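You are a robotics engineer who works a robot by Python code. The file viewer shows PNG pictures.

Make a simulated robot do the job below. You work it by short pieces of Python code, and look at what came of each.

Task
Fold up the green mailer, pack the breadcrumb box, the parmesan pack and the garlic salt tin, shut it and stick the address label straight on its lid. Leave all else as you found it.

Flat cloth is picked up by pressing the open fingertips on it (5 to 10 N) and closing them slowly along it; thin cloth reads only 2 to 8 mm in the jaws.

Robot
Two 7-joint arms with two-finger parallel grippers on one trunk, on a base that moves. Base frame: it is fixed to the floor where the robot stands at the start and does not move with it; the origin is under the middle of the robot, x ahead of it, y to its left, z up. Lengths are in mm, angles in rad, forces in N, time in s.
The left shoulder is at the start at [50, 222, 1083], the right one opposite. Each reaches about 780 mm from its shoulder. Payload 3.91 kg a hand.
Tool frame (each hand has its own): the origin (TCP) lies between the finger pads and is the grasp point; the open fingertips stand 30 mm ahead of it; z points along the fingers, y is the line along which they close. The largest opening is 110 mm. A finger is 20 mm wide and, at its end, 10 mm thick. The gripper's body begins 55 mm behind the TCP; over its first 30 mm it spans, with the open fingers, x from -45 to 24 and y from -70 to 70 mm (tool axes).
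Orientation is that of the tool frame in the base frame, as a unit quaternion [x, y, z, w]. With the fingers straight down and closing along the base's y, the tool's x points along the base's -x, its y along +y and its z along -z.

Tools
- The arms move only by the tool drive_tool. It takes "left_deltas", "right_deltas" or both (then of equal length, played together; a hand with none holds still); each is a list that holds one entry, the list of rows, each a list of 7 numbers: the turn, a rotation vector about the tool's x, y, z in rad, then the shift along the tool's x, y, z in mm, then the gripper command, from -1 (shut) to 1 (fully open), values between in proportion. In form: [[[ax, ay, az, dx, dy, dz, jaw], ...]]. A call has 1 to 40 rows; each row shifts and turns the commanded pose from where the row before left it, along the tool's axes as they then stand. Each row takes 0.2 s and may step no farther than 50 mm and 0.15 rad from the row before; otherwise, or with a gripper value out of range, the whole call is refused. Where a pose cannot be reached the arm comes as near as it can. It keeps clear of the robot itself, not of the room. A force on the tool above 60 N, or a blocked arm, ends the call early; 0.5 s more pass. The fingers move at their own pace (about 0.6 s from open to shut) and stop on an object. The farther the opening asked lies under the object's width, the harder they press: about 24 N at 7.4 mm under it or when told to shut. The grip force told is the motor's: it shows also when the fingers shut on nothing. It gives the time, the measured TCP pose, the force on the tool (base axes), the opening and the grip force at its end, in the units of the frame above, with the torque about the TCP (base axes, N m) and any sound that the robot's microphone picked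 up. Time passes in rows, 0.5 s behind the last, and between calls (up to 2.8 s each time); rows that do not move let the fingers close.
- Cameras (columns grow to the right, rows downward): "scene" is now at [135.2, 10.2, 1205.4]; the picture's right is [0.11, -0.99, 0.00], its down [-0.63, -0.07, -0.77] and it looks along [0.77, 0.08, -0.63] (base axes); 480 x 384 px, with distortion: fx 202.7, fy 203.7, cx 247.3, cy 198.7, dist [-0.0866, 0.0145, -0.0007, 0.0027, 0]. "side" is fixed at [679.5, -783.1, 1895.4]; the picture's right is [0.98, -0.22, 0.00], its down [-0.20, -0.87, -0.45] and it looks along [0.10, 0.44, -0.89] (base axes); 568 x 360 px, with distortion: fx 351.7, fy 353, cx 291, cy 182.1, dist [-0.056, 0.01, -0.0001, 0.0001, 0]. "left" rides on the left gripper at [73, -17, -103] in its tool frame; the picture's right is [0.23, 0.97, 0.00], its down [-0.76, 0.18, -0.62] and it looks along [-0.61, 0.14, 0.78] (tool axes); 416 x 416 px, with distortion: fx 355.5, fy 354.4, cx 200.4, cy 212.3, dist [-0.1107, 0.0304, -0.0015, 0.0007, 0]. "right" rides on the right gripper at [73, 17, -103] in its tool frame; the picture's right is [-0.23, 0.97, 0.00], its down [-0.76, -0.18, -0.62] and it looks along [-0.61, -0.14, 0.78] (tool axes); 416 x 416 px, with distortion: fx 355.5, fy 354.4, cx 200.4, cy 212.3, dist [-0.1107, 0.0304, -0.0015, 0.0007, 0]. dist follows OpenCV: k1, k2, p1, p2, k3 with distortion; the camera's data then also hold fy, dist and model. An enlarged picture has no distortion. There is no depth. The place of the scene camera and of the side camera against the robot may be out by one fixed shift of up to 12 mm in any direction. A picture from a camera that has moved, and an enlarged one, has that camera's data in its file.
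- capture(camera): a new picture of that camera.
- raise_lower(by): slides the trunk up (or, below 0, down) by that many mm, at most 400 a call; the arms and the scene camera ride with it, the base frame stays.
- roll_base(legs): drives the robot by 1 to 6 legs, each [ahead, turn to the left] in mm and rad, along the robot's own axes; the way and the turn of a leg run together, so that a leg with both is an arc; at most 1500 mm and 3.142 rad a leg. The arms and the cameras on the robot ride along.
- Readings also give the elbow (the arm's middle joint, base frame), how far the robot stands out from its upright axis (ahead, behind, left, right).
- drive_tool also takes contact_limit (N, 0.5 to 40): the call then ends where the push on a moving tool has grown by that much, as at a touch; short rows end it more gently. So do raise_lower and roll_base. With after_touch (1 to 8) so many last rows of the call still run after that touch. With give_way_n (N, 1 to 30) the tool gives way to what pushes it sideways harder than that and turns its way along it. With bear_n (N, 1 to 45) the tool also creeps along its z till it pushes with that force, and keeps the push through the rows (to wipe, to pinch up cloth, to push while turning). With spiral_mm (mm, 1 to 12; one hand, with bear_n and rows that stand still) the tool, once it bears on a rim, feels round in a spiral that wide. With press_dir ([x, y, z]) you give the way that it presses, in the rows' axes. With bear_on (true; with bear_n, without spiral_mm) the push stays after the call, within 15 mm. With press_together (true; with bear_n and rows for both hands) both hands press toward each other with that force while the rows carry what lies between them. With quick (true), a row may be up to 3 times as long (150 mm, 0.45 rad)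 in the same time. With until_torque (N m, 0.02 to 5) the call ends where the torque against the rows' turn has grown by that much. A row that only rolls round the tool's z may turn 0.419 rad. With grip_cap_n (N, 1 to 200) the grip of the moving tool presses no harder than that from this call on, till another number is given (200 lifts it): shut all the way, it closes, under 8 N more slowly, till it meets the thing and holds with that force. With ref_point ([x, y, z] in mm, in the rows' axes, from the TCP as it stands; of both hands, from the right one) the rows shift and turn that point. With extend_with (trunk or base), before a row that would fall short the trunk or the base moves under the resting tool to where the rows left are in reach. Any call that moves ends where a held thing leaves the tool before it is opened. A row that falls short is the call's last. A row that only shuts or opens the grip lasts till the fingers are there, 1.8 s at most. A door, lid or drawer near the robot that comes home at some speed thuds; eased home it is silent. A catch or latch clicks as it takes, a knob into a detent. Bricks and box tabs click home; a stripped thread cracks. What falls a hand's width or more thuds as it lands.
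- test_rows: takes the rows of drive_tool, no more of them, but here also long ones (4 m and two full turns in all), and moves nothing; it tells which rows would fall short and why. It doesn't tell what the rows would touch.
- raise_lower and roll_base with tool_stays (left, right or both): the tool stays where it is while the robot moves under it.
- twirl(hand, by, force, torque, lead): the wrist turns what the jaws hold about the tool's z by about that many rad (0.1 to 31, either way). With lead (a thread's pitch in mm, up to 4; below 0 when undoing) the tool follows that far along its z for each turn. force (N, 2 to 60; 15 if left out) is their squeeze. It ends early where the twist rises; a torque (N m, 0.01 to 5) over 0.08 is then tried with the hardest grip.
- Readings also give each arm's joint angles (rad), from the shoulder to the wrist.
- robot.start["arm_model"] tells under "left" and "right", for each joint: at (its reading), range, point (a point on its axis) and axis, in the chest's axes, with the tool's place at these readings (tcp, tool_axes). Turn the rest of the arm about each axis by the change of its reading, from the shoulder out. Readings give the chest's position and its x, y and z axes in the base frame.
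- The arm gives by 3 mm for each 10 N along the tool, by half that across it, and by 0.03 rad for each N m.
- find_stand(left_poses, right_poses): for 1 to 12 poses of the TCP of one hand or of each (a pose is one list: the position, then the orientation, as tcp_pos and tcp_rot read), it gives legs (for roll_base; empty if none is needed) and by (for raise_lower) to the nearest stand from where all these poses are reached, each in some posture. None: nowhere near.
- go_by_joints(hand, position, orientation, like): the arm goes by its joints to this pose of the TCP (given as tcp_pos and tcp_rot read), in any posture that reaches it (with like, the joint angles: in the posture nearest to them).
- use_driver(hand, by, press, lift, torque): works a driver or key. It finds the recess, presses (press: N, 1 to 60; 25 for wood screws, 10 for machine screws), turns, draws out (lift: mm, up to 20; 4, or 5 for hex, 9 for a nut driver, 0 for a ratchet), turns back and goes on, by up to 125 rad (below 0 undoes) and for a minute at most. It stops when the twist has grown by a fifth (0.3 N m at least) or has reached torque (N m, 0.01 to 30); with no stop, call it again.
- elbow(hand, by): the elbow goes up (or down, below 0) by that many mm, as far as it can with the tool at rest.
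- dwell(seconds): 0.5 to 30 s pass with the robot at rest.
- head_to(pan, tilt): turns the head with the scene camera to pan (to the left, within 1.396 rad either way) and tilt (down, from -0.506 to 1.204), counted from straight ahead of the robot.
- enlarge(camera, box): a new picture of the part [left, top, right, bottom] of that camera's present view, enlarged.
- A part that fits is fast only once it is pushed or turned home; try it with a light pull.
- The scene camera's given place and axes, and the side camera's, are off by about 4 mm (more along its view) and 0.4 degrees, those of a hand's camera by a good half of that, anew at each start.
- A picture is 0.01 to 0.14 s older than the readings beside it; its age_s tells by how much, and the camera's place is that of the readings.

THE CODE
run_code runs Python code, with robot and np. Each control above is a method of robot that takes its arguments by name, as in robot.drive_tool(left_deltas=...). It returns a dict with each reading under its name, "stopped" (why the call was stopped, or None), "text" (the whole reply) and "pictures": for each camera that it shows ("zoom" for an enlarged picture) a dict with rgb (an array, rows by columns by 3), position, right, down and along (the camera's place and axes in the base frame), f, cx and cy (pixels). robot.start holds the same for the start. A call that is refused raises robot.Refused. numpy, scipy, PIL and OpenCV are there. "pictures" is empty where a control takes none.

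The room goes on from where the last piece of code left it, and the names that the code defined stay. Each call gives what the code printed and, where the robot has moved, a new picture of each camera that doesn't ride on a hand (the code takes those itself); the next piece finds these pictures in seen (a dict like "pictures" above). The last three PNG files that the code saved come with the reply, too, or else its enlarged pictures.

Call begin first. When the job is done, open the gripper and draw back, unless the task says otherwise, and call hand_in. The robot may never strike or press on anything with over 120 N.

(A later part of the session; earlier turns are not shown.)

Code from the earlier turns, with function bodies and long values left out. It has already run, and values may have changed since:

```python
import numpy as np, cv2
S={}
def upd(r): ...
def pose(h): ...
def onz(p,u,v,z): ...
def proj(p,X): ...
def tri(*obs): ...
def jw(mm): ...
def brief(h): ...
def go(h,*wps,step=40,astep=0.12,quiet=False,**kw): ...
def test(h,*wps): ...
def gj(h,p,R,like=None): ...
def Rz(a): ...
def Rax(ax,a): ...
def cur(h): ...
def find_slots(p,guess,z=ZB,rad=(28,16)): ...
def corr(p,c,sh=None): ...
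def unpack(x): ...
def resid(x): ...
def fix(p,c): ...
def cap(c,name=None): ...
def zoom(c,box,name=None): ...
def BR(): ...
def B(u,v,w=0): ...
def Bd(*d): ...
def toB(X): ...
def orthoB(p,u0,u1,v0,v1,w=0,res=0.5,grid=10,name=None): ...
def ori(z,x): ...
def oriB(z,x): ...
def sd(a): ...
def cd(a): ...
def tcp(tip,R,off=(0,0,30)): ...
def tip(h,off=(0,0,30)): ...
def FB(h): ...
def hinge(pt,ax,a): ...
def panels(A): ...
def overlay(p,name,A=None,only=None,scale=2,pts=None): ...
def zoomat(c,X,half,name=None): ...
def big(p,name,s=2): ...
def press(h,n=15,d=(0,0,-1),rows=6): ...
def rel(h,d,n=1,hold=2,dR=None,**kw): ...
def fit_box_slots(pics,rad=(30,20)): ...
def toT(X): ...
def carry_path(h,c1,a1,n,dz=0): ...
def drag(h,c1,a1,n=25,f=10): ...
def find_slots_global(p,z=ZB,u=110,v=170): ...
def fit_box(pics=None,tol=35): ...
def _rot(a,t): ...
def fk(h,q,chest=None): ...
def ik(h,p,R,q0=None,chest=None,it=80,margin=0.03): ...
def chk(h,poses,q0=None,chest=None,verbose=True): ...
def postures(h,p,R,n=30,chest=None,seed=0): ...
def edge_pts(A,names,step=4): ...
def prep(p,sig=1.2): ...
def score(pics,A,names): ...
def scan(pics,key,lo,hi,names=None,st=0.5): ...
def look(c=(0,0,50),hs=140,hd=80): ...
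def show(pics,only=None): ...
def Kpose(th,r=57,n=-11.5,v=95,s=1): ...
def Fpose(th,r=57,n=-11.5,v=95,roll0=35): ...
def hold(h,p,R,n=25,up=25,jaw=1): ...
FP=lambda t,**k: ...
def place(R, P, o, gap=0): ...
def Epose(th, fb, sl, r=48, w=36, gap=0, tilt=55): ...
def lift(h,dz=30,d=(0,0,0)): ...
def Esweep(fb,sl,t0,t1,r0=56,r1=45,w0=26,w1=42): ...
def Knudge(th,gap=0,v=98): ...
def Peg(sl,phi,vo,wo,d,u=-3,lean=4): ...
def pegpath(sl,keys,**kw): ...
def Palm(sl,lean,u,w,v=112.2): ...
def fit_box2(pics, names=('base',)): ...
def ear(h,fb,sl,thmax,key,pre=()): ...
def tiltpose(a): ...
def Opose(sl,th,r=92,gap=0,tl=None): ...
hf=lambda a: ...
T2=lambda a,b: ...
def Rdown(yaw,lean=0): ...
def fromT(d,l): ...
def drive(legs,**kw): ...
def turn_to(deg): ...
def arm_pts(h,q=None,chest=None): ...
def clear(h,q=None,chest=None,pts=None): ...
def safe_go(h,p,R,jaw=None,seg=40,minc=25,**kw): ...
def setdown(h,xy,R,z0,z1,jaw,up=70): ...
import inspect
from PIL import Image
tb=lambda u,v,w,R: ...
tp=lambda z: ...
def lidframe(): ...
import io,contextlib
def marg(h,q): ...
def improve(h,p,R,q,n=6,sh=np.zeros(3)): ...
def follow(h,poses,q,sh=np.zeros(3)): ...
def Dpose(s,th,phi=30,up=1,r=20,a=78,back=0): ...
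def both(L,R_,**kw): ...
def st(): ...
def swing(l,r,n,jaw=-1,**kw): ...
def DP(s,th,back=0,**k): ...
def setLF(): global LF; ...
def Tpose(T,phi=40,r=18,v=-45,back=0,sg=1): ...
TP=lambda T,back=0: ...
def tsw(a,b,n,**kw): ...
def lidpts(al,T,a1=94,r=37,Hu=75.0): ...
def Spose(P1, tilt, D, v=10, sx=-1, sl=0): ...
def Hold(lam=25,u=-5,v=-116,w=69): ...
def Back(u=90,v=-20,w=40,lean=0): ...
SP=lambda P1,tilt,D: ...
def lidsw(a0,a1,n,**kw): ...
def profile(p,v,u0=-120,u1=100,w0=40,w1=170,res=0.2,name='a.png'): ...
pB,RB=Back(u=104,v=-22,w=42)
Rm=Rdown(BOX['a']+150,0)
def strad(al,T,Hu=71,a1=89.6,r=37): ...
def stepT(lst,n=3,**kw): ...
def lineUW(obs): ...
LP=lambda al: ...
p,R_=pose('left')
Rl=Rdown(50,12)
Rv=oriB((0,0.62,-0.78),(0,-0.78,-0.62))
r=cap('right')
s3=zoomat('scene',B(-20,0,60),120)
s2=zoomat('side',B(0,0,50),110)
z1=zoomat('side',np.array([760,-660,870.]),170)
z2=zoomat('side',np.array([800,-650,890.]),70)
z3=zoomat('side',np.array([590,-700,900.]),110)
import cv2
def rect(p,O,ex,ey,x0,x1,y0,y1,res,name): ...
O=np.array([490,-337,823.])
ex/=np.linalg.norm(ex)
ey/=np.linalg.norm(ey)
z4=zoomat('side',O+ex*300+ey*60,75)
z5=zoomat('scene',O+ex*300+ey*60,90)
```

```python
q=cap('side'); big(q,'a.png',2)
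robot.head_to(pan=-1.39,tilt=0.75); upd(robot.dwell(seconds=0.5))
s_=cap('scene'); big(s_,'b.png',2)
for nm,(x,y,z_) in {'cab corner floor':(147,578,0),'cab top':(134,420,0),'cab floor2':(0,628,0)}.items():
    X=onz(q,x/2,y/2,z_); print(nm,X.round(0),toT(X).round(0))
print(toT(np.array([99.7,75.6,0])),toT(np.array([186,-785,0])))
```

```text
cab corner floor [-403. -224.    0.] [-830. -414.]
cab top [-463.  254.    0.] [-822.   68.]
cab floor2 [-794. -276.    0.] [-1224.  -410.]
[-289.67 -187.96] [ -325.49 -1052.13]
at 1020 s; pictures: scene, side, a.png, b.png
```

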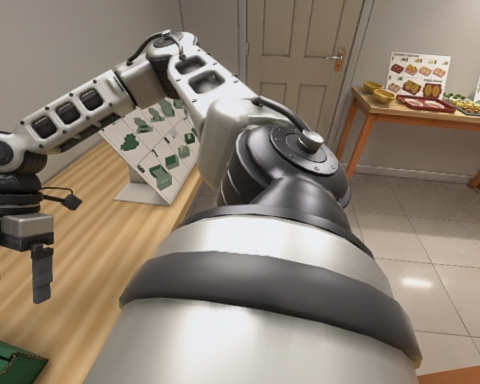

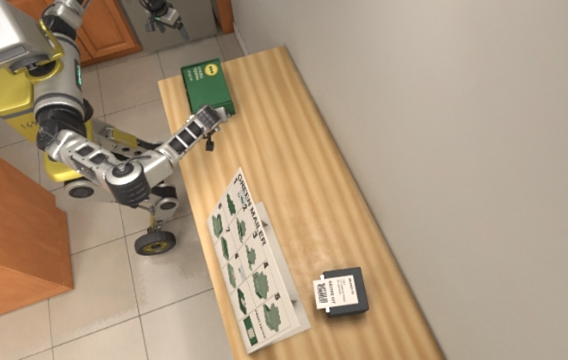

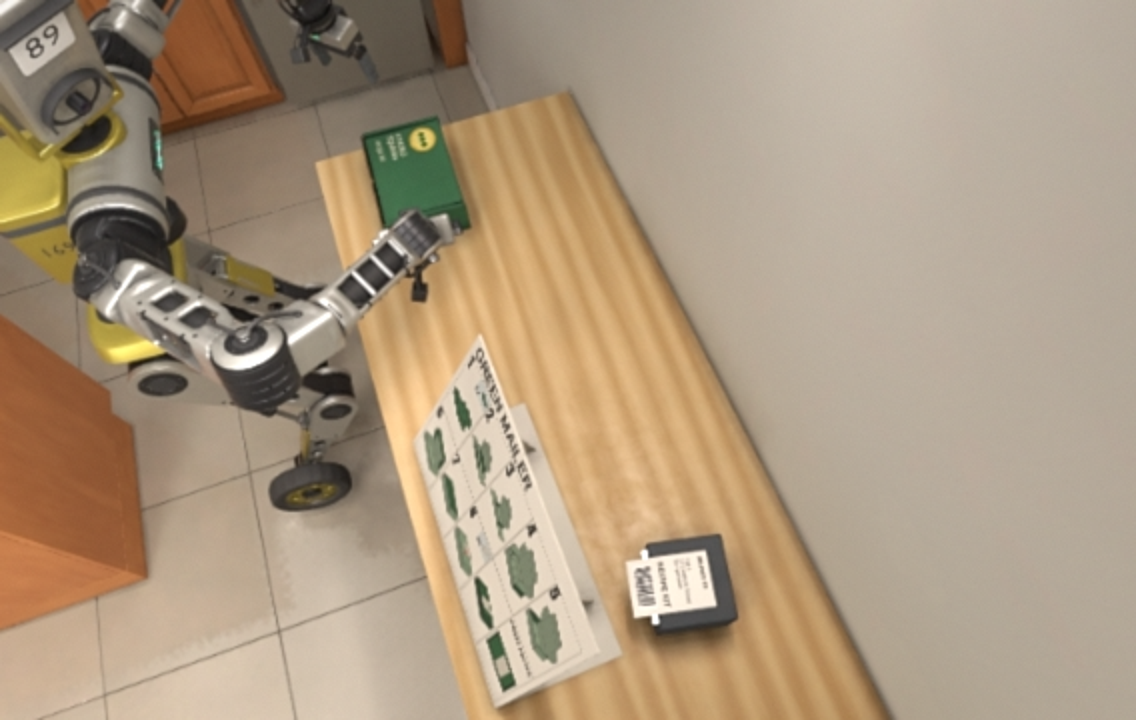

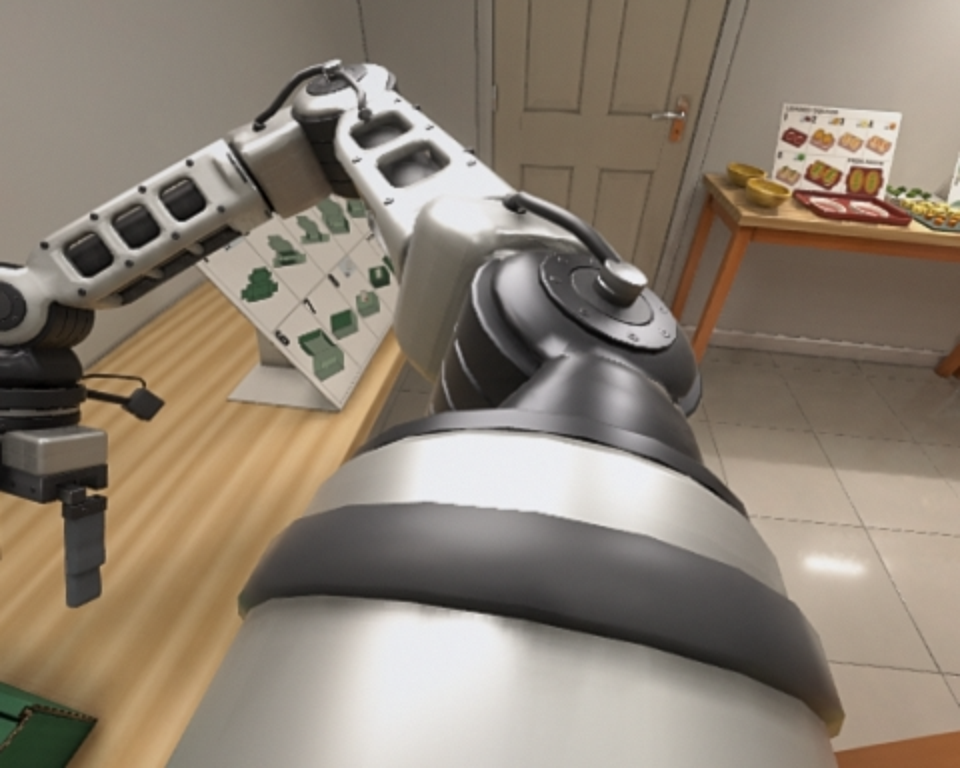

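```python
robot.head_to(pan=0,tilt=0.85); upd(robot.dwell(seconds=0.5))
LAB=dict(p=np.array([764,-683,894.7]),a=-4.7)
def Grel(psi=50,s=0,tu=11.5,tv=20,back=0,off=(0,0,0)):
    # gripper in label frame (origin front-right corner); s: front end up (far end down)
    f=np.radians(psi); z=np.array([np.cos(f),np.sin(f),0]); x=np.array([np.sin(f),-np.cos(f),0])
    Q=Rax((0,1,0),s); z=Q@z; x=Q@x
    return np.array([tu,tv,0])-z*back+np.array(off), ori(z,x)
def Gpose(**k):
    t,R=Grel(**k); Q=Rz(LAB['a']); R=Q@R; return tcp(LAB['p']+Q@t,R),R
print(Rax((0,1,0),10),Rz(10))
print(Gpose(s=3))
base0=np.array([99.7,75.6,0])
for d_,l_ in ((-330,-1000),(-400,-1000),(-330,-1100),(-400,-1100),(-400,-900),(-450,-950)):
    b=np.r_[fromT(d_,l_)[:2],0]
    for dz in (0,100):
        sh=base0-b-[0,0,dz]
        with contextlib.redirect_stdout(io.StringIO()): qs=postures('right',Gpose(s=3)[0]+sh,Gpose(s=3)[1],n=24)
        out=[(round(float(marg('right',q)),2),(fk('right',q)[2][3]-sh).round(0).tolist(),q[4:].round(1).tolist()) for q in qs if fk('right',q)[2][3][1]-sh[1]<-900 and fk('right',q)[2][3][2]-sh[2]>930]
        print(d_,l_,dz,sorted(out,reverse=True)[:3])
```

```text
[[ 0.98  0.    0.17]
 [ 0.    1.    0.  ]
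 [-0.17  0.    0.98]] [[ 0.98 -0.17  0.  ]
 [ 0.17  0.98  0.  ]
 [ 0.    0.    1.  ]]
(array([ 756.02, -685.34,  895.71]), array([[ 0.71, -0.05,  0.7 ],
       [-0.7 ,  0.  ,  0.71],
       [-0.04, -1.  , -0.03]]))
-330 -1000 0 []
-330 -1000 100 [(0.79, [446.0, -1025.0, 1004.0], [-1.9, -0.3, 1.2]), (0.75, [428.0, -1017.0, 987.0], [0.9, 0.2, -1.7]), (0.7, [411.0, -1004.0, 971.0], [0.3, 0.2, -1.3])]
-400 -1000 0 [(0.73, [412.0, -1015.0, 936.0], [1.1, 0.0, -1.7]), (0.72, [408.0, -1012.0, 931.0], [0.3, 0.0, -1.0])]
-400 -1000 100 [(0.6, [423.0, -974.0, 1044.0], [-2.1, -0.5, 1.7]), (0.6, [415.0, -973.0, 1032.0], [0.8, 0.4, -1.3]), (0.53, [392.0, -959.0, 1006.0], [0.0, 0.3, -0.9])]
-330 -1100 0 [(0.08, [504.0, -1081.0, 943.0], [2.4, 0.4, -2.9])]
-330 -1100 100 [(0.51, [457.0, -1040.0, 989.0], [1.4, 0.3, -2.2]), (0.5, [456.0, -1040.0, 988.0], [-1.8, -0.3, 0.9]), (0.44, [431.0, -1026.0, 970.0], [0.9, 0.2, -1.9])]
-400 -1100 0 [(0.39, [435.0, -1036.0, 942.0], [1.9, 0.1, -2.6])]
-400 -1100 100 [(0.26, [425.0, -972.0, 1049.0], [-2.0, -0.5, 1.7]), (0.25, [419.0, -971.0, 1042.0], [0.8, 0.4, -1.3]), (0.23, [410.0, -966.0, 1033.0], [0.3, 0.4, -1.2])]
-400 -900 0 [(1.0, [404.0, -988.0, 990.0], [1.0, 0.3, -1.3]), (0.96, [388.0, -980.0, 957.0], [0.2, 0.2, -0.7]), (0.87, [411.0, -988.0, 1005.0], [-2.0, -0.3, 1.8])]
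-400 -900 100 [(0.76, [401.0, -934.0, 1048.0], [0.7, 0.5, -1.1]), (0.74, [376.0, -921.0, 1013.0], [-0.1, 0.5, -0.7]), (0.56, [405.0, -935.0, 1054.0], [-2.3, -0.5, 2.0])]
-450 -950 0 [(0.74, [394.0, -967.0, 1002.0], [0.9, 0.3, -1.1]), (0.73, [400.0, -965.0, 1017.0], [-2.0, -0.4, 2.0]), (0.71, [380.0, -961.0, 970.0], [0.1, 0.3, -0.7])]
-450 -950 100 []
at 1022 s; pictures: scene, side
```

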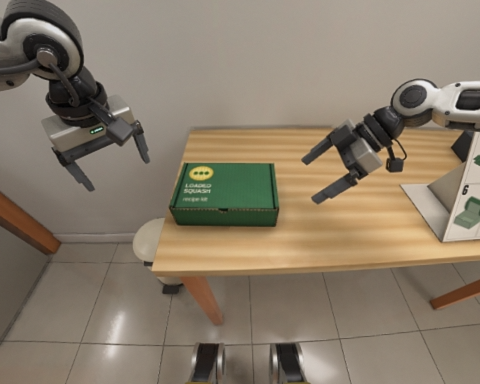

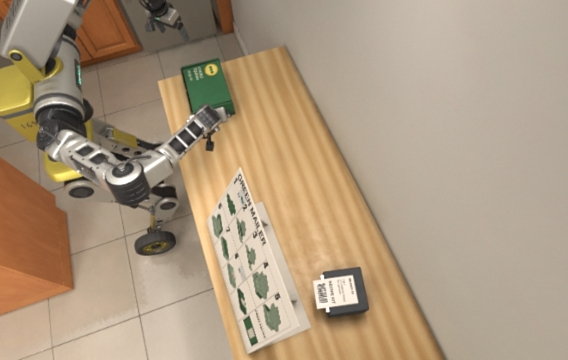

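```python
for d_,l_ in ((-380,-850),(-380,-780),(-330,-780),(-380,-700),(-330,-700)):
    b=np.r_[fromT(d_,l_)[:2],0]
    for dz in (40,110):
        sh=base0-b-[0,0,dz]
        with contextlib.redirect_stdout(io.StringIO()): qs=postures('right',Gpose(s=3)[0]+sh,Gpose(s=3)[1],n=30)
        out=[(round(float(marg('right',q)),2),(fk('right',q)[2][3]-sh).round(0).tolist(),q[4:].round(1).tolist()) for q in qs if fk('right',q)[2][3][1]-sh[1]<-850 and fk('right',q)[2][3][2]-sh[2]>900]
        print(d_,l_,dz,sorted(out,reverse=True)[:4])
print(S['right_joint angles'],S['left_joint angles'])
```

```text
-380 -850 40 [(1.09, [399.0, -958.0, 1022.0], [0.8, 0.4, -1.1]), (1.02, [375.0, -948.0, 979.0], [0.0, 0.3, -0.6]), (0.61, [336.0, -852.0, 906.0], [-1.5, 0.7, 0.2]), (0.59, [402.0, -958.0, 1027.0], [-2.3, -0.4, 2.0])]
-380 -850 110 [(0.82, [400.0, -918.0, 1059.0], [0.7, 0.6, -1.1]), (0.82, [372.0, -903.0, 1019.0], [-0.1, 0.5, -0.7]), (0.45, [402.0, -918.0, 1061.0], [-2.4, -0.6, 2.1]), (0.29, [357.0, -880.0, 997.0], [2.5, -0.6, 2.7])]
-380 -780 40 [(1.02, [383.0, -909.0, 1037.0], [0.7, 0.6, -0.9]), (1.02, [359.0, -899.0, 990.0], [-0.1, 0.5, -0.5]), (0.35, [382.0, -909.0, 1035.0], [-2.5, -0.6, 2.3]), (0.19, [427.0, -879.0, 1106.0], [1.4, 0.9, -1.2])]
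-380 -780 110 [(0.67, [390.0, -862.0, 1068.0], [0.6, 0.8, -0.9]), (0.27, [388.0, -862.0, 1066.0], [-2.6, -0.7, 2.3])]
-330 -780 40 [(1.18, [368.0, -927.0, 987.0], [0.0, 0.4, -0.6]), (1.17, [395.0, -939.0, 1035.0], [0.7, 0.5, -1.1]), (0.38, [392.0, -939.0, 1030.0], [-2.5, -0.5, 2.1]), (0.19, [455.0, -910.0, 1119.0], [1.5, 0.9, -1.4])]
-330 -780 110 [(1.03, [402.0, -906.0, 1068.0], [0.7, 0.6, -1.1]), (1.03, [368.0, -889.0, 1021.0], [-0.1, 0.6, -0.6]), (0.3, [398.0, -905.0, 1063.0], [-2.6, -0.6, 2.1]), (0.2, [350.0, -859.0, 990.0], [2.5, -0.6, 2.8])]
-380 -700 40 []
-380 -700 110 []
-330 -700 40 [(1.1, [378.0, -872.0, 1047.0], [0.5, 0.7, -0.8]), (1.1, [353.0, -860.0, 998.0], [-0.1, 0.6, -0.4]), (0.11, [372.0, -871.0, 1036.0], [-2.8, -0.7, 2.4])]
-330 -700 110 []
[1.915, 0.939, -2.107, 1.791, 2.332, -0.862, -1.08] [1.918, 0.972, -1.728, 2.059, -1.539, 1.649, -1.316]
at 1022 s; pictures: none, as the robot has not moved
```

```python
Rr=Rdown(60,10)
go('right',(np.array([500,-110,1030.]),Rr,jw(30)),step=30,astep=0.1)
pl,Rl=pose('left'); go('left',(pl+[-20,20,70],Rl,jw(30)),step=30)
upd(robot.raise_lower(by=S['trunk travel left (down, up)'][1]-2))
brief('left');brief('right'); print(S['left_elbow'],S['right_elbow'],S['chest position'],S['stands out'])
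drive([[-30,0]])
x,y,hd=S['robot x, y, heading']; tgt=fromT(-350,-790)[:2]; dv=tgt-[x,y]; ang=np.degrees(np.arctan2(dv[1],dv[0])); print(tgt,ang,np.linalg.norm(dv))
turn_to(ang)
```

```text
right: p=[ 496.9 -110.3 1030.2] z=[ 0.09  0.15 -0.98] y=[-0.87  0.5  -0.  ] F=[-0.3  0.5  0.8] open=43.8 grip=0.0
     err [-3.1 -0.3  0.2] 0.005
  left: p=[ 454.   380.9 1070.3] z=[ 0.14  0.16 -0.98] y=[-0.76  0.65 -0.  ] F=[-0.2  0.1  0.8] open=57.9 grip=0.0
     err [-3.5  1.1 -1.7] 0.004
  left: p=[ 455.4  381.5 1191.3] z=[ 0.14  0.16 -0.98] y=[-0.76  0.65 -0.  ] F=[ 0.4  1.1 -0.8] open=29.7 grip=0.1
  right: p=[ 497.2 -110.6 1149.5] z=[ 0.09  0.15 -0.98] y=[-0.87  0.5  -0.  ] F=[-0.3 -0.5  0.5] open=29.6 grip=0.2
[245.1, 565.3, 1314.5] [320.0, -379.1, 1339.3] [99.1, 74.6, 1237.9] [435.0, 293.0, 532.0, 545.0]
base 68.6 74.2 6.4 T [-320.66 -184.96] None []
[ 124.8  -528.93] -84.67620643943954 605.7471607463855
base 65.9 73.5 -84.7 T [-323.43 -185.28] None []
at 1034 s; pictures: scene, side
```

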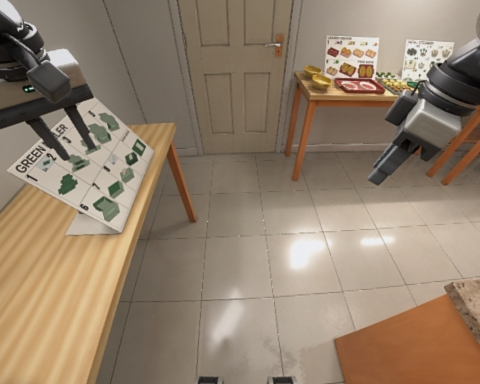

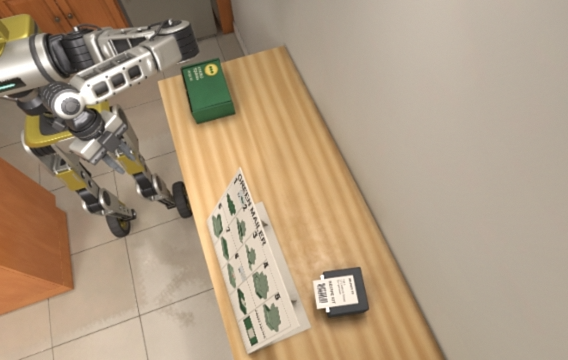

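```python
drive([[605,0]])
turn_to(8)
brief('left');brief('right'); print(S['chest position'],clear('left'),clear('right'))
pG,RG=Gpose(s=3,off=(-20,-110,60))
with contextlib.redirect_stdout(io.StringIO()): qs=postures('right',pG,RG,n=30)
for q_ in qs: print(q_.round(2),round(marg('right',q_),2),fk('right',q_)[2][3].round(0),clear('right',q_))
print(S['right_joint angles'])
```

```text
base 128.6 -519.3 -84.1 T [-344.88 -781.  ] None []
base 124.9 -520.1 9.2 T [-348.66 -781.27] None []
  left: p=[ 468.8 -198.4 1191.5] z=[ 0.13  0.16 -0.98] y=[-0.79  0.61 -0.  ] F=[-0.3  1.2  0.1] open=29.7 grip=0.0
  right: p=[ 533.7 -687.5 1150.8] z=[ 0.08  0.15 -0.98] y=[-0.89  0.46 -0.  ] F=[ 0.4 -0.3  0.2] open=29.6 grip=0.1
[127.2, -518.7, 1239.1] (207, 36) (158, 36)
[ 0.61  0.02  1.09  1.16 -2.13  1.6  -0.03] 0.4 [ 390. -727. 1000.] (69, 42)
[ 0.25  0.78 -0.26  1.16  2.58 -0.77  2.91] 0.09 [ 314. -923. 1036.] (69, 42)
[ 0.86 -0.05  1.51  1.16  0.57 -1.8   2.92] 0.09 [ 436. -701. 1046.] (69, 42)
[ 0.72  1.08 -1.29  1.16  0.52  0.76 -0.83] 1.12 [ 358. -964. 1124.] (69, 42)
[ 0.6   1.05 -1.09  1.16 -2.78 -0.73  2.39] 0.08 [ 348. -962. 1111.] (69, 42)
[ 0.23  0.66 -0.04  1.16 -0.85  0.85 -0.1 ] 1.06 [ 311. -899. 1014.] (69, 42)
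[ 0.39  0.96 -0.66  1.16 -0.05  0.71 -0.51] 1.12 [ 330. -951. 1077.] (68, 42)
[ 0.95 -0.05  1.65  1.16 -2.71  1.84 -0.3 ] 0.15 [ 450. -699. 1063.] (69, 42)
[ 1.36  0.15  2.37  1.16  2.71  1.84 -0.79] 0.16 [ 499. -744. 1163.] (69, 42)
[ 1.4   0.96 -2.47  1.16  1.29  1.06 -1.13] 0.1 [ 421. -937. 1194.] (69, 42)
[ 1.41  0.21  2.49  1.16 -0.58 -1.79  2.27] 0.08 [ 501. -760. 1178.] (69, 42)
[2.346, 1.073, -2.112, 2.114, 1.944, -1.36, -0.003]
at 1042 s; pictures: scene, side
```

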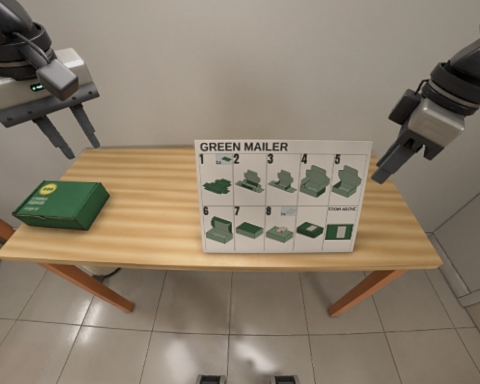

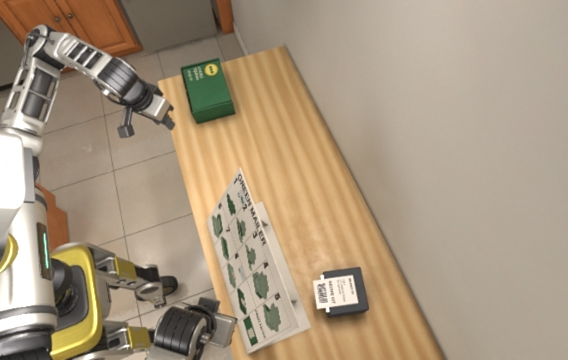

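```python
pr,Rr=pose('right')
go('right',(np.array([520,-850,1170.]),Rr,jw(30)),(np.array([520,-1020,1170.]),Rr,jw(30)),step=40)
pI=np.array([620,-1020,1170.])
with contextlib.redirect_stdout(io.StringIO()): qs=postures('right',pI,RG,n=30)
for q_ in qs: print(q_.round(2),round(marg('right',q_),2),fk('right',q_)[2][3].round(0))
print(S['right_joint angles'])
```

```text
right: p=[  518.9 -1018.8  1168.7] z=[ 0.08  0.16 -0.98] y=[-0.89  0.46 -0.  ] F=[-0.3 -0.1 -0.6] open=29.6 grip=0.1
[ 0.6   0.71  1.06  1.17 -1.7   1.91  0.51] 0.1 [ 370. -914. 1067.]
[ 2.89  1.98 -2.46  1.17 -0.62  1.29  0.25] 0.08 [  243. -1007.  1133.]
[ 2.2   0.83  2.24  1.17 -1.43 -1.92  2.44] 0.09 [ 406. -932. 1341.]
[-0.31  1.96 -0.68  1.17  0.97  1.44 -0.58] 0.57 [ 299. -999. 1332.]
[ 0.51  0.75  1.    1.17  1.57 -1.83 -2.62] 0.18 [ 352. -926. 1064.]
[-0.02  1.85 -0.72  1.17 -2.42 -1.33  2.66] 0.34 [  272. -1014.  1308.]
[-0.93  1.37  0.89  1.17 -0.09  1.19 -0.04] 0.22 [  230. -1026.  1203.]
[ 2.82  1.17  2.46  1.17  0.98  1.45 -0.59] 0.1 [ 301. -999. 1333.]
[ 2.2   0.83  2.24  1.17  1.71  1.92 -0.7 ] 0.09 [ 405. -933. 1341.]
[ 1.95  1.74 -2.08  1.17  0.02  1.19 -0.1 ] 0.49 [  231. -1027.  1219.]
[-0.25  1.17  0.68  1.17  2.53 -1.29 -2.9 ] 0.1 [  242. -1007.  1133.]
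[ 2.77  1.15  2.46  1.17 -2.11 -1.48  2.53] 0.11 [ 308. -994. 1337.]
[ 0.48  1.75 -0.98  1.17  0.46  1.24 -0.35] 0.76 [  250. -1023.  1277.]
[2.374, 1.693, -1.868, 1.541, 1.627, -1.981, -1.028]
at 1044 s; pictures: scene, side
```

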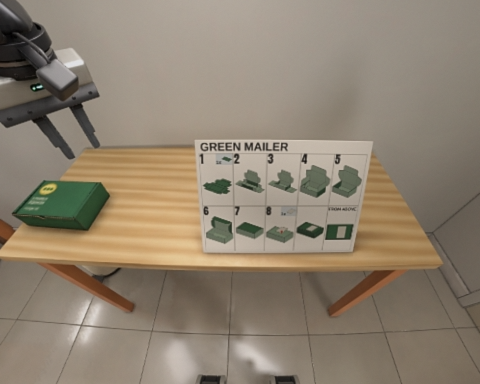

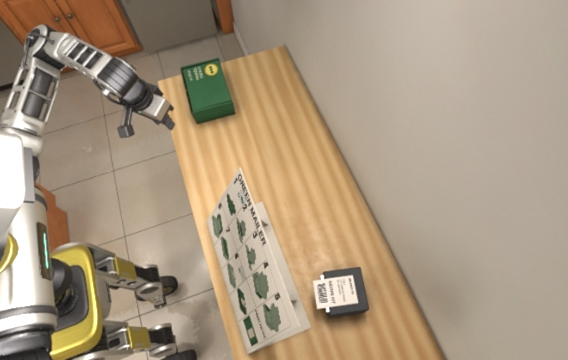

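```python
pI=np.array([640,-980,1080.])
qI,e,ea=ik('right',pI,RG,q0=np.array([0.9,1.45,-1.3,1.15,0.45,1.05,-0.6])); print(qI.round(2),e,ea,fk('right',qI)[2][3])
q0=np.array(S['right_joint angles'])
cl=[]
for t in np.linspace(0,1,11):
    q_=q0+(qI-q0)*t; cl.append(clear('right',q_)[0]); print(fk('right',q_)[0].round(0),cl[-1],end=' | ')
if min(cl)>100 and e<1:
    gj('right',pI,RG,like=qI.tolist()); print(S['right_joint angles'],S['right_elbow'])
```

```text
[ 0.8   1.57 -1.38  1.18  0.47  1.15 -0.53] 0.20852539959207858 0.000300750253663205 [  273.12 -1021.63  1228.67]
[  519. -1018.  1171.] 345 | [  571. -1048.  1152.] 336 | [  615. -1082.  1143.] 335 | [  653. -1113.  1142.] 339 | [  684. -1132.  1148.] 346 | [  708. -1136.  1155.] 349 | [  723. -1123.  1157.] 339 | [  727. -1095.  1151.] 322 | [  716. -1057.  1134.] 304 | [  687. -1016.  1109.] 290 | [ 640. -980. 1080.] 277 |   right: p=[ 640.4 -980.1 1079.7] z=[ 0.7   0.71 -0.03] y=[-0.05  0.01 -1.  ] F=[ 0.3  0.2 -0.2] open=29.6 grip=0.1
  joints [0.7, 1.574, -1.278, 1.185, 0.473, 1.145, -0.531]
[0.7, 1.574, -1.278, 1.185, 0.473, 1.145, -0.531] [270.4, -1022.6, 1228.1]
at 1050 s; pictures: scene, side
```

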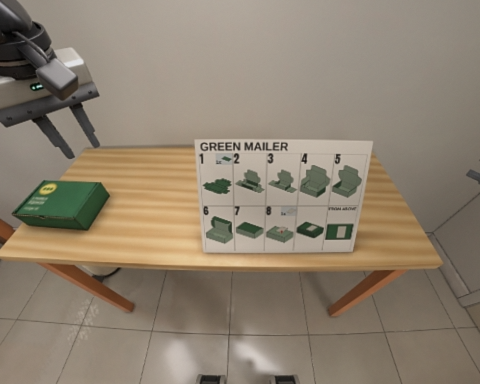

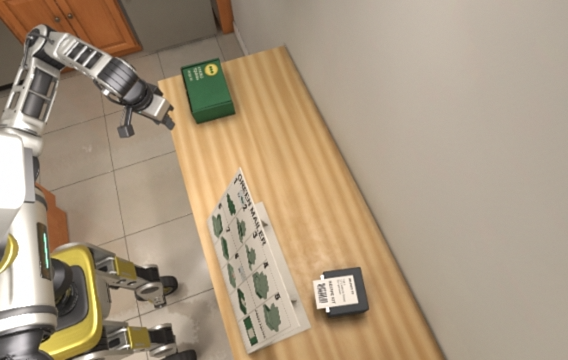

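```python
pV,RG=Gpose(s=3,off=(15,-115,70))
test('right',(pV,RG,jw(30)),(*Gpose(s=3,off=(0,-60,0)),jw(30)),(*Gpose(s=3),jw(30)))
go('right',(np.array([730,-900,1000.]),RG,jw(24)),(pV,RG,jw(24)),step=25,contact_limit=8)
print(S['right_joint angles'],S['right_elbow'],clear('right'),S['chest position'])
r1=cap('right'); big(r1,'a.png',2)
z1=zoomat('right',np.array([800,-650,890.]),75); big(z1,'b.png',2)
z2=zoomat('side',np.array([740,-740,900.]),150); big(z2,'c.png',2)
```

```text
4 rows: every row is in reach
  right: p=[ 760.5 -802.2  964.4] z=[ 0.7   0.71 -0.04] y=[-0.05 -0.   -1.  ] F=[ 0.2  0.  -0.5] open=23.7 grip=0.1
[0.817, 0.997, -1.3, 0.979, 0.403, 0.808, -0.695] [378.5, -947.1, 1119.8] (85, 42) [127.2, -518.5, 1239.2]
at 1060 s; pictures: scene, side, a.png, b.png, c.png
```

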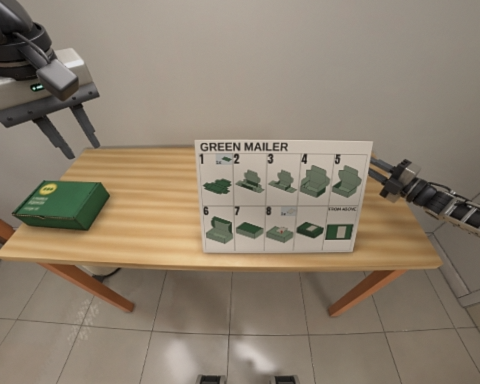

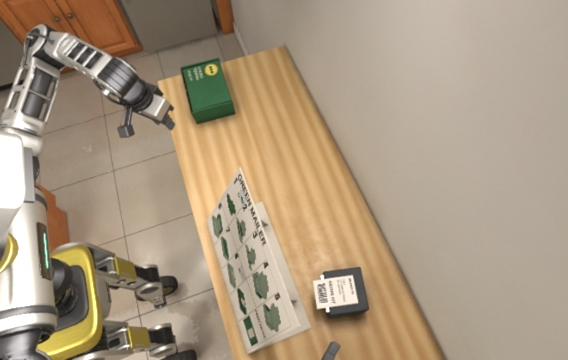

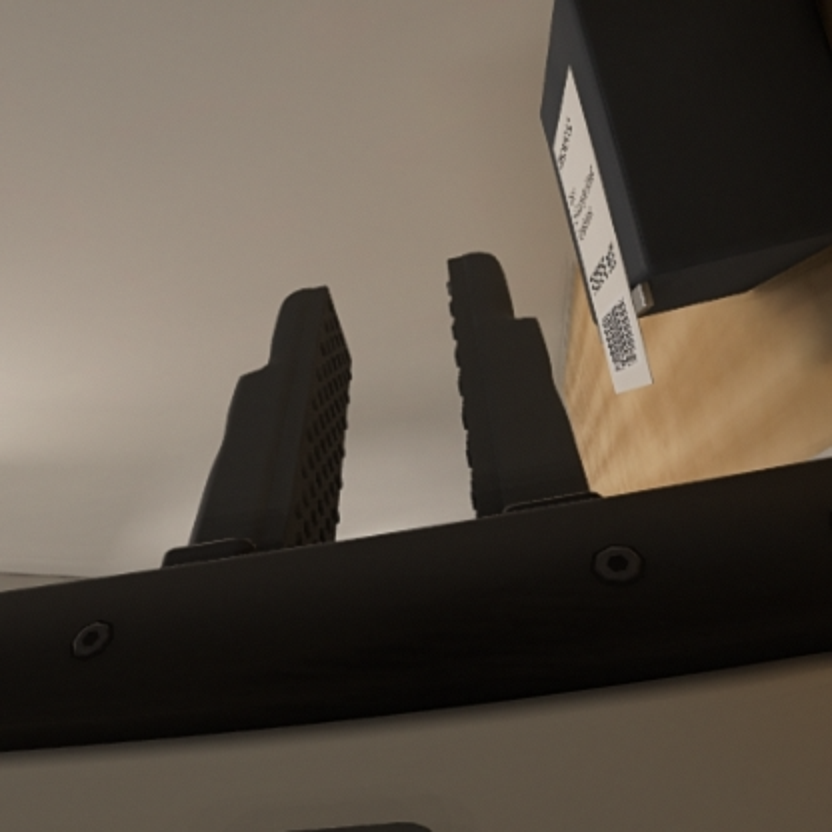

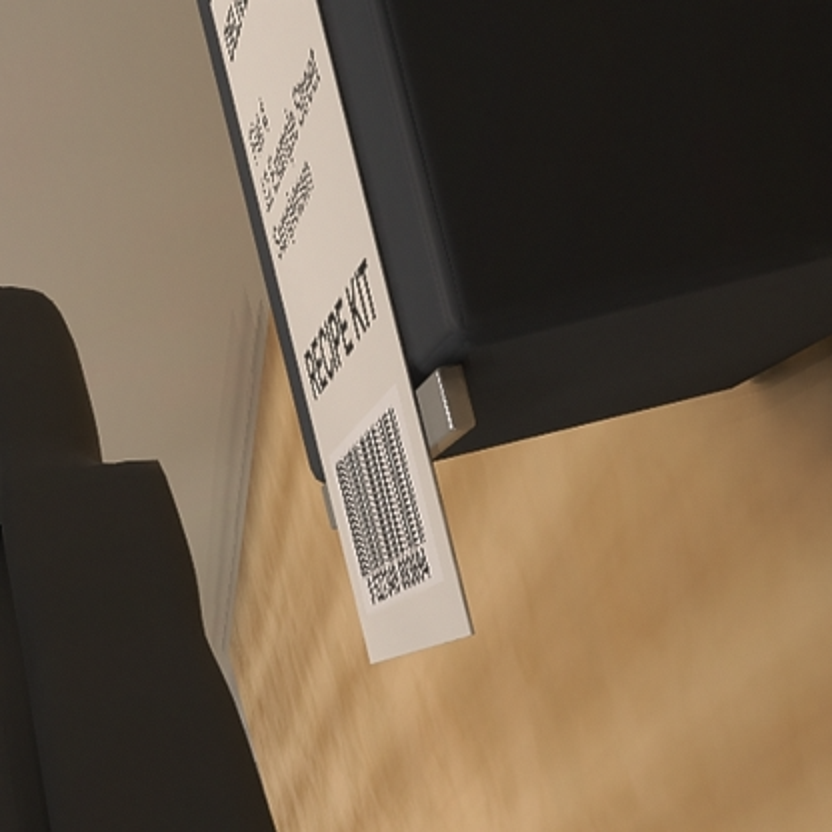

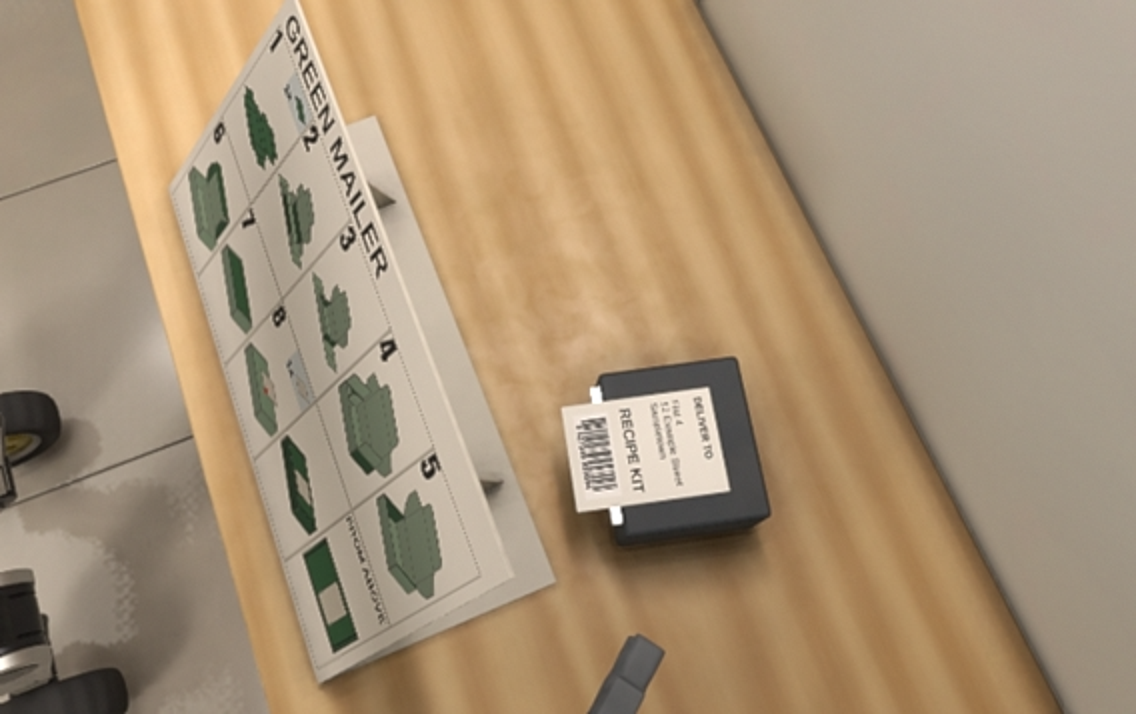

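```python
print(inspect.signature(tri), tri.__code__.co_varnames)
def T2(*obs): 
    return tri(*[(p,x/2-0.25,y/2-0.25) for p,x,y in obs])
print('FR',T2((z1,473,633),(z2,576,512)))
print('FL',T2((z1,370,663),(z2,561,406)))
print('BR',T2((r1,570,66),(z2,729,491)))
print('bar',T2((z1,453,429),(z2,612,525)))
print('finger', onz(z2,650/2,642/2,pose('right')[0][2]+20), pose('right')[0]+RG@[0,-20,30])
pV2,_=Gpose(s=3,off=(0,-62,25))
go('right',(pV2,RG,jw(24)),step=10,contact_limit=5)
print(S['right_joint angles'],S['right_elbow'],clear('right'))
r2=cap('right'); big(r2,'a.png',2)
z3=zoomat('right',np.array([785,-665,893.]),45); big(z3,'b.png',2)
z4=zoomat('side',np.array([720,-740,900.]),130); big(z4,'c.png',2)
```

```text
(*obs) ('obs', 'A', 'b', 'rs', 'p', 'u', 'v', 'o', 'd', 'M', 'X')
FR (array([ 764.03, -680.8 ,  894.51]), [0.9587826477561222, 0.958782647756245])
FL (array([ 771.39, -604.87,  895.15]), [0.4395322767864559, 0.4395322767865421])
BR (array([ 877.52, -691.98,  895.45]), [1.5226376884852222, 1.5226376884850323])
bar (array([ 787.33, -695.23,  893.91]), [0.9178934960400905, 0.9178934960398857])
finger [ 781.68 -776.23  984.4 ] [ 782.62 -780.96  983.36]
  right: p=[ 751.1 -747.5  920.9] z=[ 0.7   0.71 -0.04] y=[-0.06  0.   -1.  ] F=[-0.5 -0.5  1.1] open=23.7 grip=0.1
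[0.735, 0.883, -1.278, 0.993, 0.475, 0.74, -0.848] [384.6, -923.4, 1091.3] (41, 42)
at 1064 s; pictures: scene, side, a.png, b.png, c.png
```

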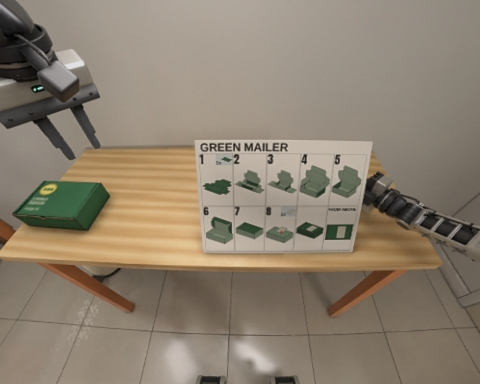

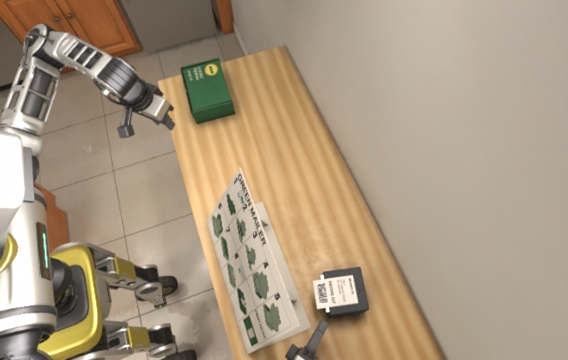

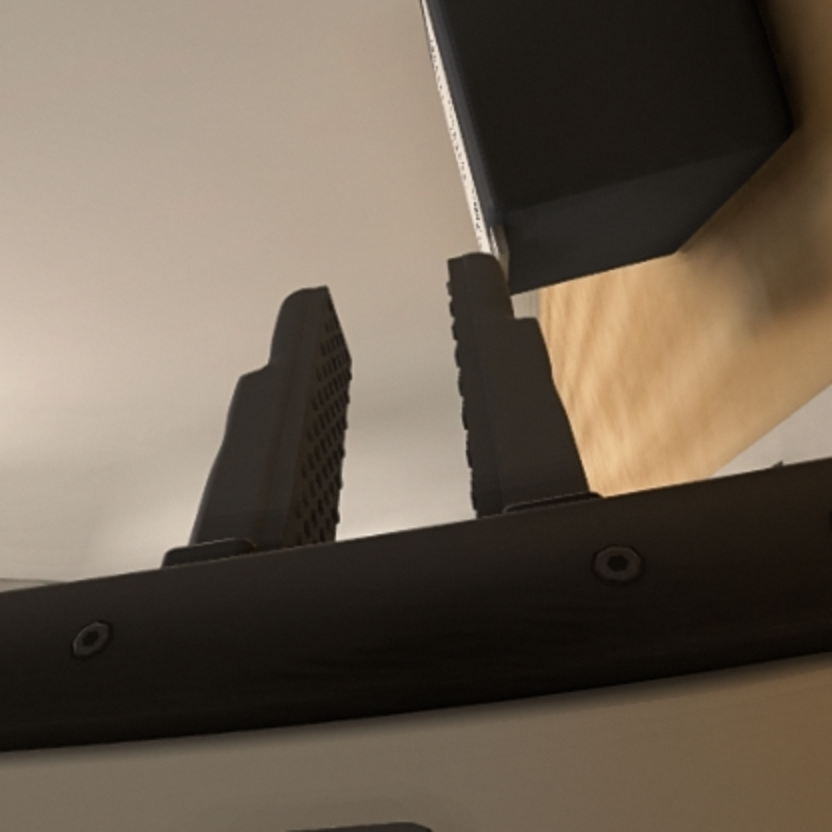

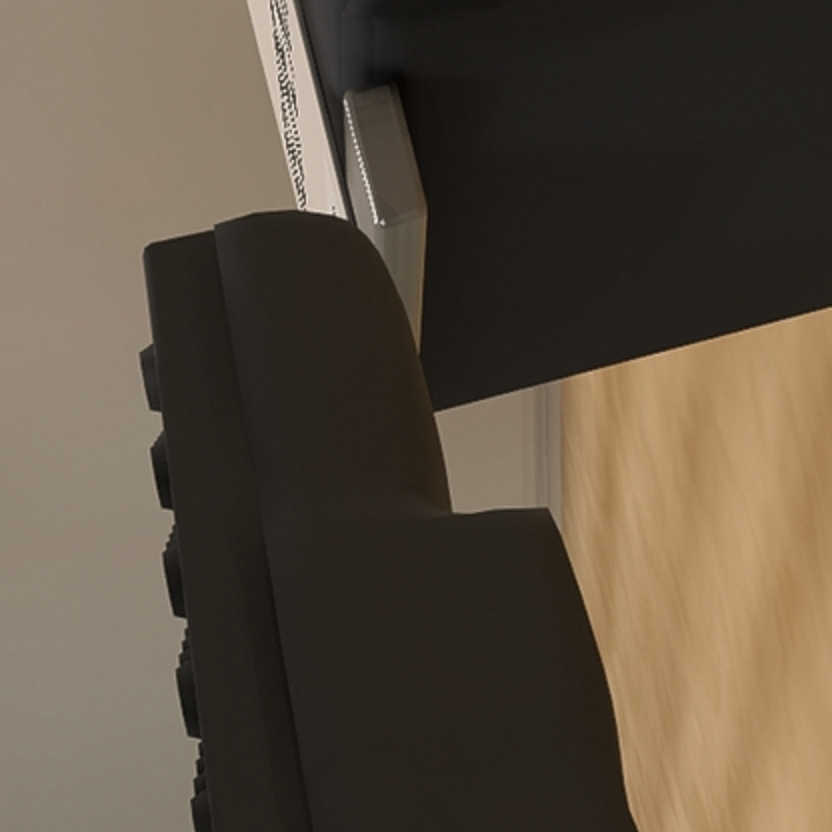

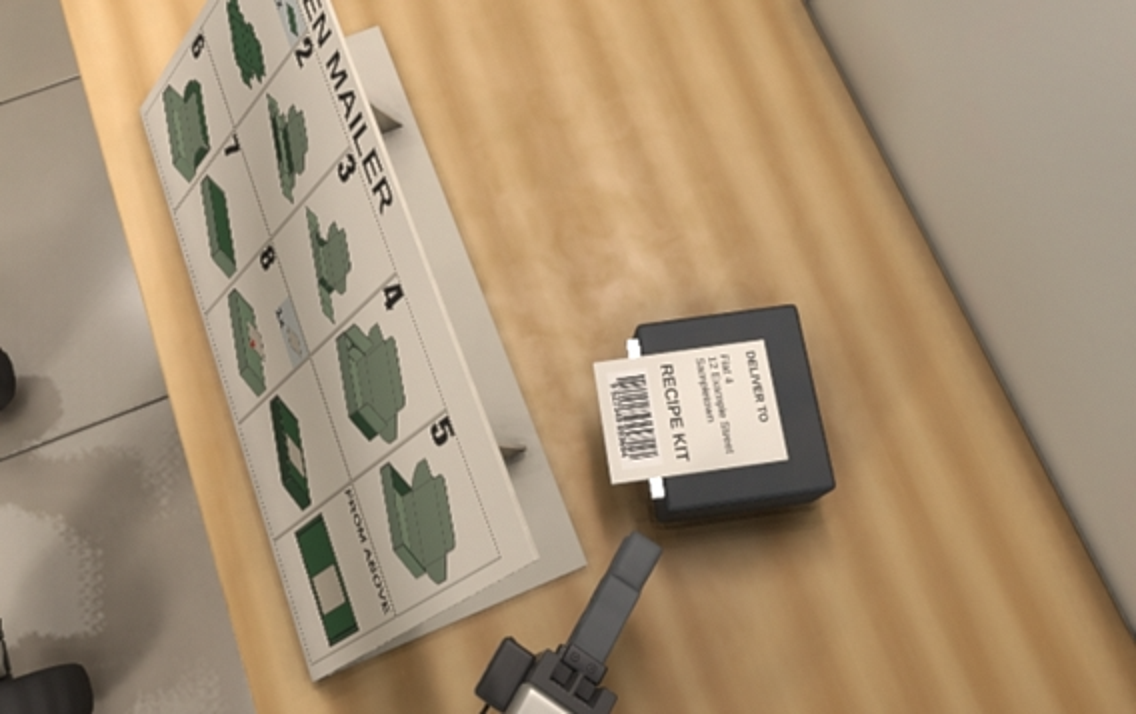

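```python
print('bar hand-only',T2((z1,453,429),(z3,382,224)))
s5=zoomat('scene',np.array([630,-740,950.]),170); big(s5,'a.png',2)
LAB=dict(p=np.array([764.3,-682,894.3]),a=-5.6)
cardA=np.array([554,-749,823.]);cardB=np.array([700,-729,1085.])
CP=np.array([cardA+(cardB-cardA)*t+np.array([-0.154,0.988,0])*s_+np.array([3,0,-1.5]) for t in np.linspace(0,1,120) for s_ in np.linspace(0,120,25)])
def gclear(p,R,P=CP):
    Q=(P-p)@R
    def box(lo,hi): 
        d=np.maximum(np.maximum(np.array(lo)-Q,Q-np.array(hi)),0); return np.linalg.norm(d,axis=1).min()
    def cyl(r,z0,z1): 
        dr=np.maximum(np.hypot(Q[:,0],Q[:,1])-r,0); dz=np.maximum(np.maximum(z0-Q[:,2],Q[:,2]-z1),0); return np.hypot(dr,dz).min()
    return np.round([box((-26,-62,-125),(26,62,-55)),box((-45,-25,-125),(0,25,-55)),box((-45,-70,-85),(24,70,-55)),cyl(47,-160,-120),np.linalg.norm(Q-[0,0,-190],axis=1).min()-62],0)
for psi in (50,53,56):
    print(psi,[gclear(*Gpose(psi=psi,s=3,off=o)) for o in ((0,0,0),(-3,-25,0),(-10,-10,20))])
for pt in (cardA,cardB): print(np.array(proj(s5,pt))*2, np.array(proj(z4,pt))*2)
```

```text
bar hand-only (array([ 788.9 , -692.82,  893.29]), [0.15249564871764895, 0.15249564871747998])
50 [array([21., 19., 28., 16., 15.]), array([35., 27., 20., 30., 38.]), array([14.,  6.,  7.,  9., 23.])]
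53 [array([29., 24., 29., 25., 24.]), array([41., 34., 23., 37., 47.]), array([21., 13.,  9., 17., 31.])]
56 [array([36., 30., 31., 33., 34.]), array([47., 41., 27., 45., 56.]), array([27., 20., 11., 25., 39.])]
[[561.62 509.21]] [[313.82 681.16]]
[[621.33 225.44]] [[534.69 564.75]]
at 1064 s; pictures: a.png
```

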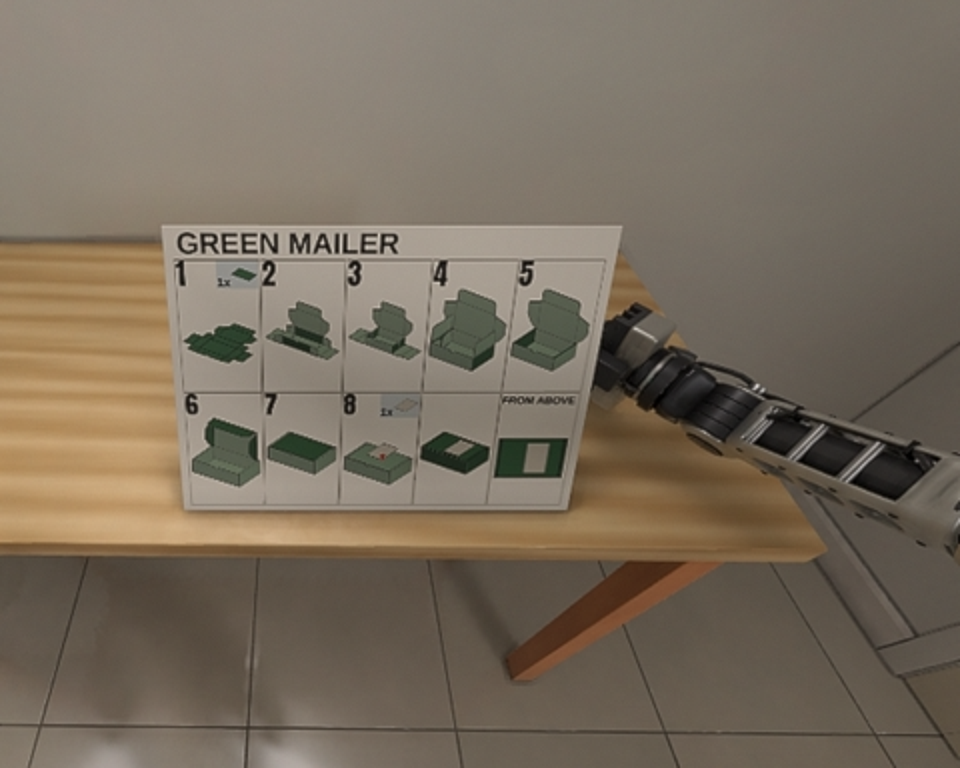

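```python
print(T2((s5,569,509),(z4,313,682)))
GP=lambda **k: Gpose(psi=53,s=1.5,**k)
go('right',(*GP(off=(-3,-55,22)),jw(16)),step=5,astep=0.03,contact_limit=4)
go('right',(*GP(off=(-3,-45,0)),jw(16)),step=3,contact_limit=3)
if not S['stopped']: go('right',(*GP(off=(-3,-28,0)),jw(16)),step=3,contact_limit=3)
r3=cap('right'); big(r3,'a.png',2)
z4=zoomat('side',np.array([740,-710,900.]),90); big(z4,'b.png',2)
s5=zoomat('scene',np.array([620,-780,910.]),110); big(s5,'c.png',2)
print(S['right_elbow'],gclear(*pose('right')))
```

```text
(array([ 552.69, -750.91,  830.98]), [2.185273826060678, 2.185273826060527])
  right: p=[ 749.5 -739.6  916.6] z=[ 0.68  0.73 -0.02] y=[-0.03  0.   -1.  ] F=[ 0.  -0.5  0.5] open=15.9 grip=0.0
  right: p=[ 750.2 -728.5  895.9] z=[ 0.67  0.74 -0.01] y=[-0.03  0.01 -1.  ] F=[-0.7 -1.3 -0.1] open=15.9 grip=0.0
  right: p=[ 751.8 -713.3  896.5] z=[ 0.67  0.74 -0.02] y=[-0.03 -0.   -1.  ] F=[-0.1  0.1 -0.5] open=15.9 grip=0.0
[392.6, -895.0, 1070.7] [42. 36. 23. 40. 51.]
at 1069 s; pictures: scene, side, a.png, b.png, c.png
```

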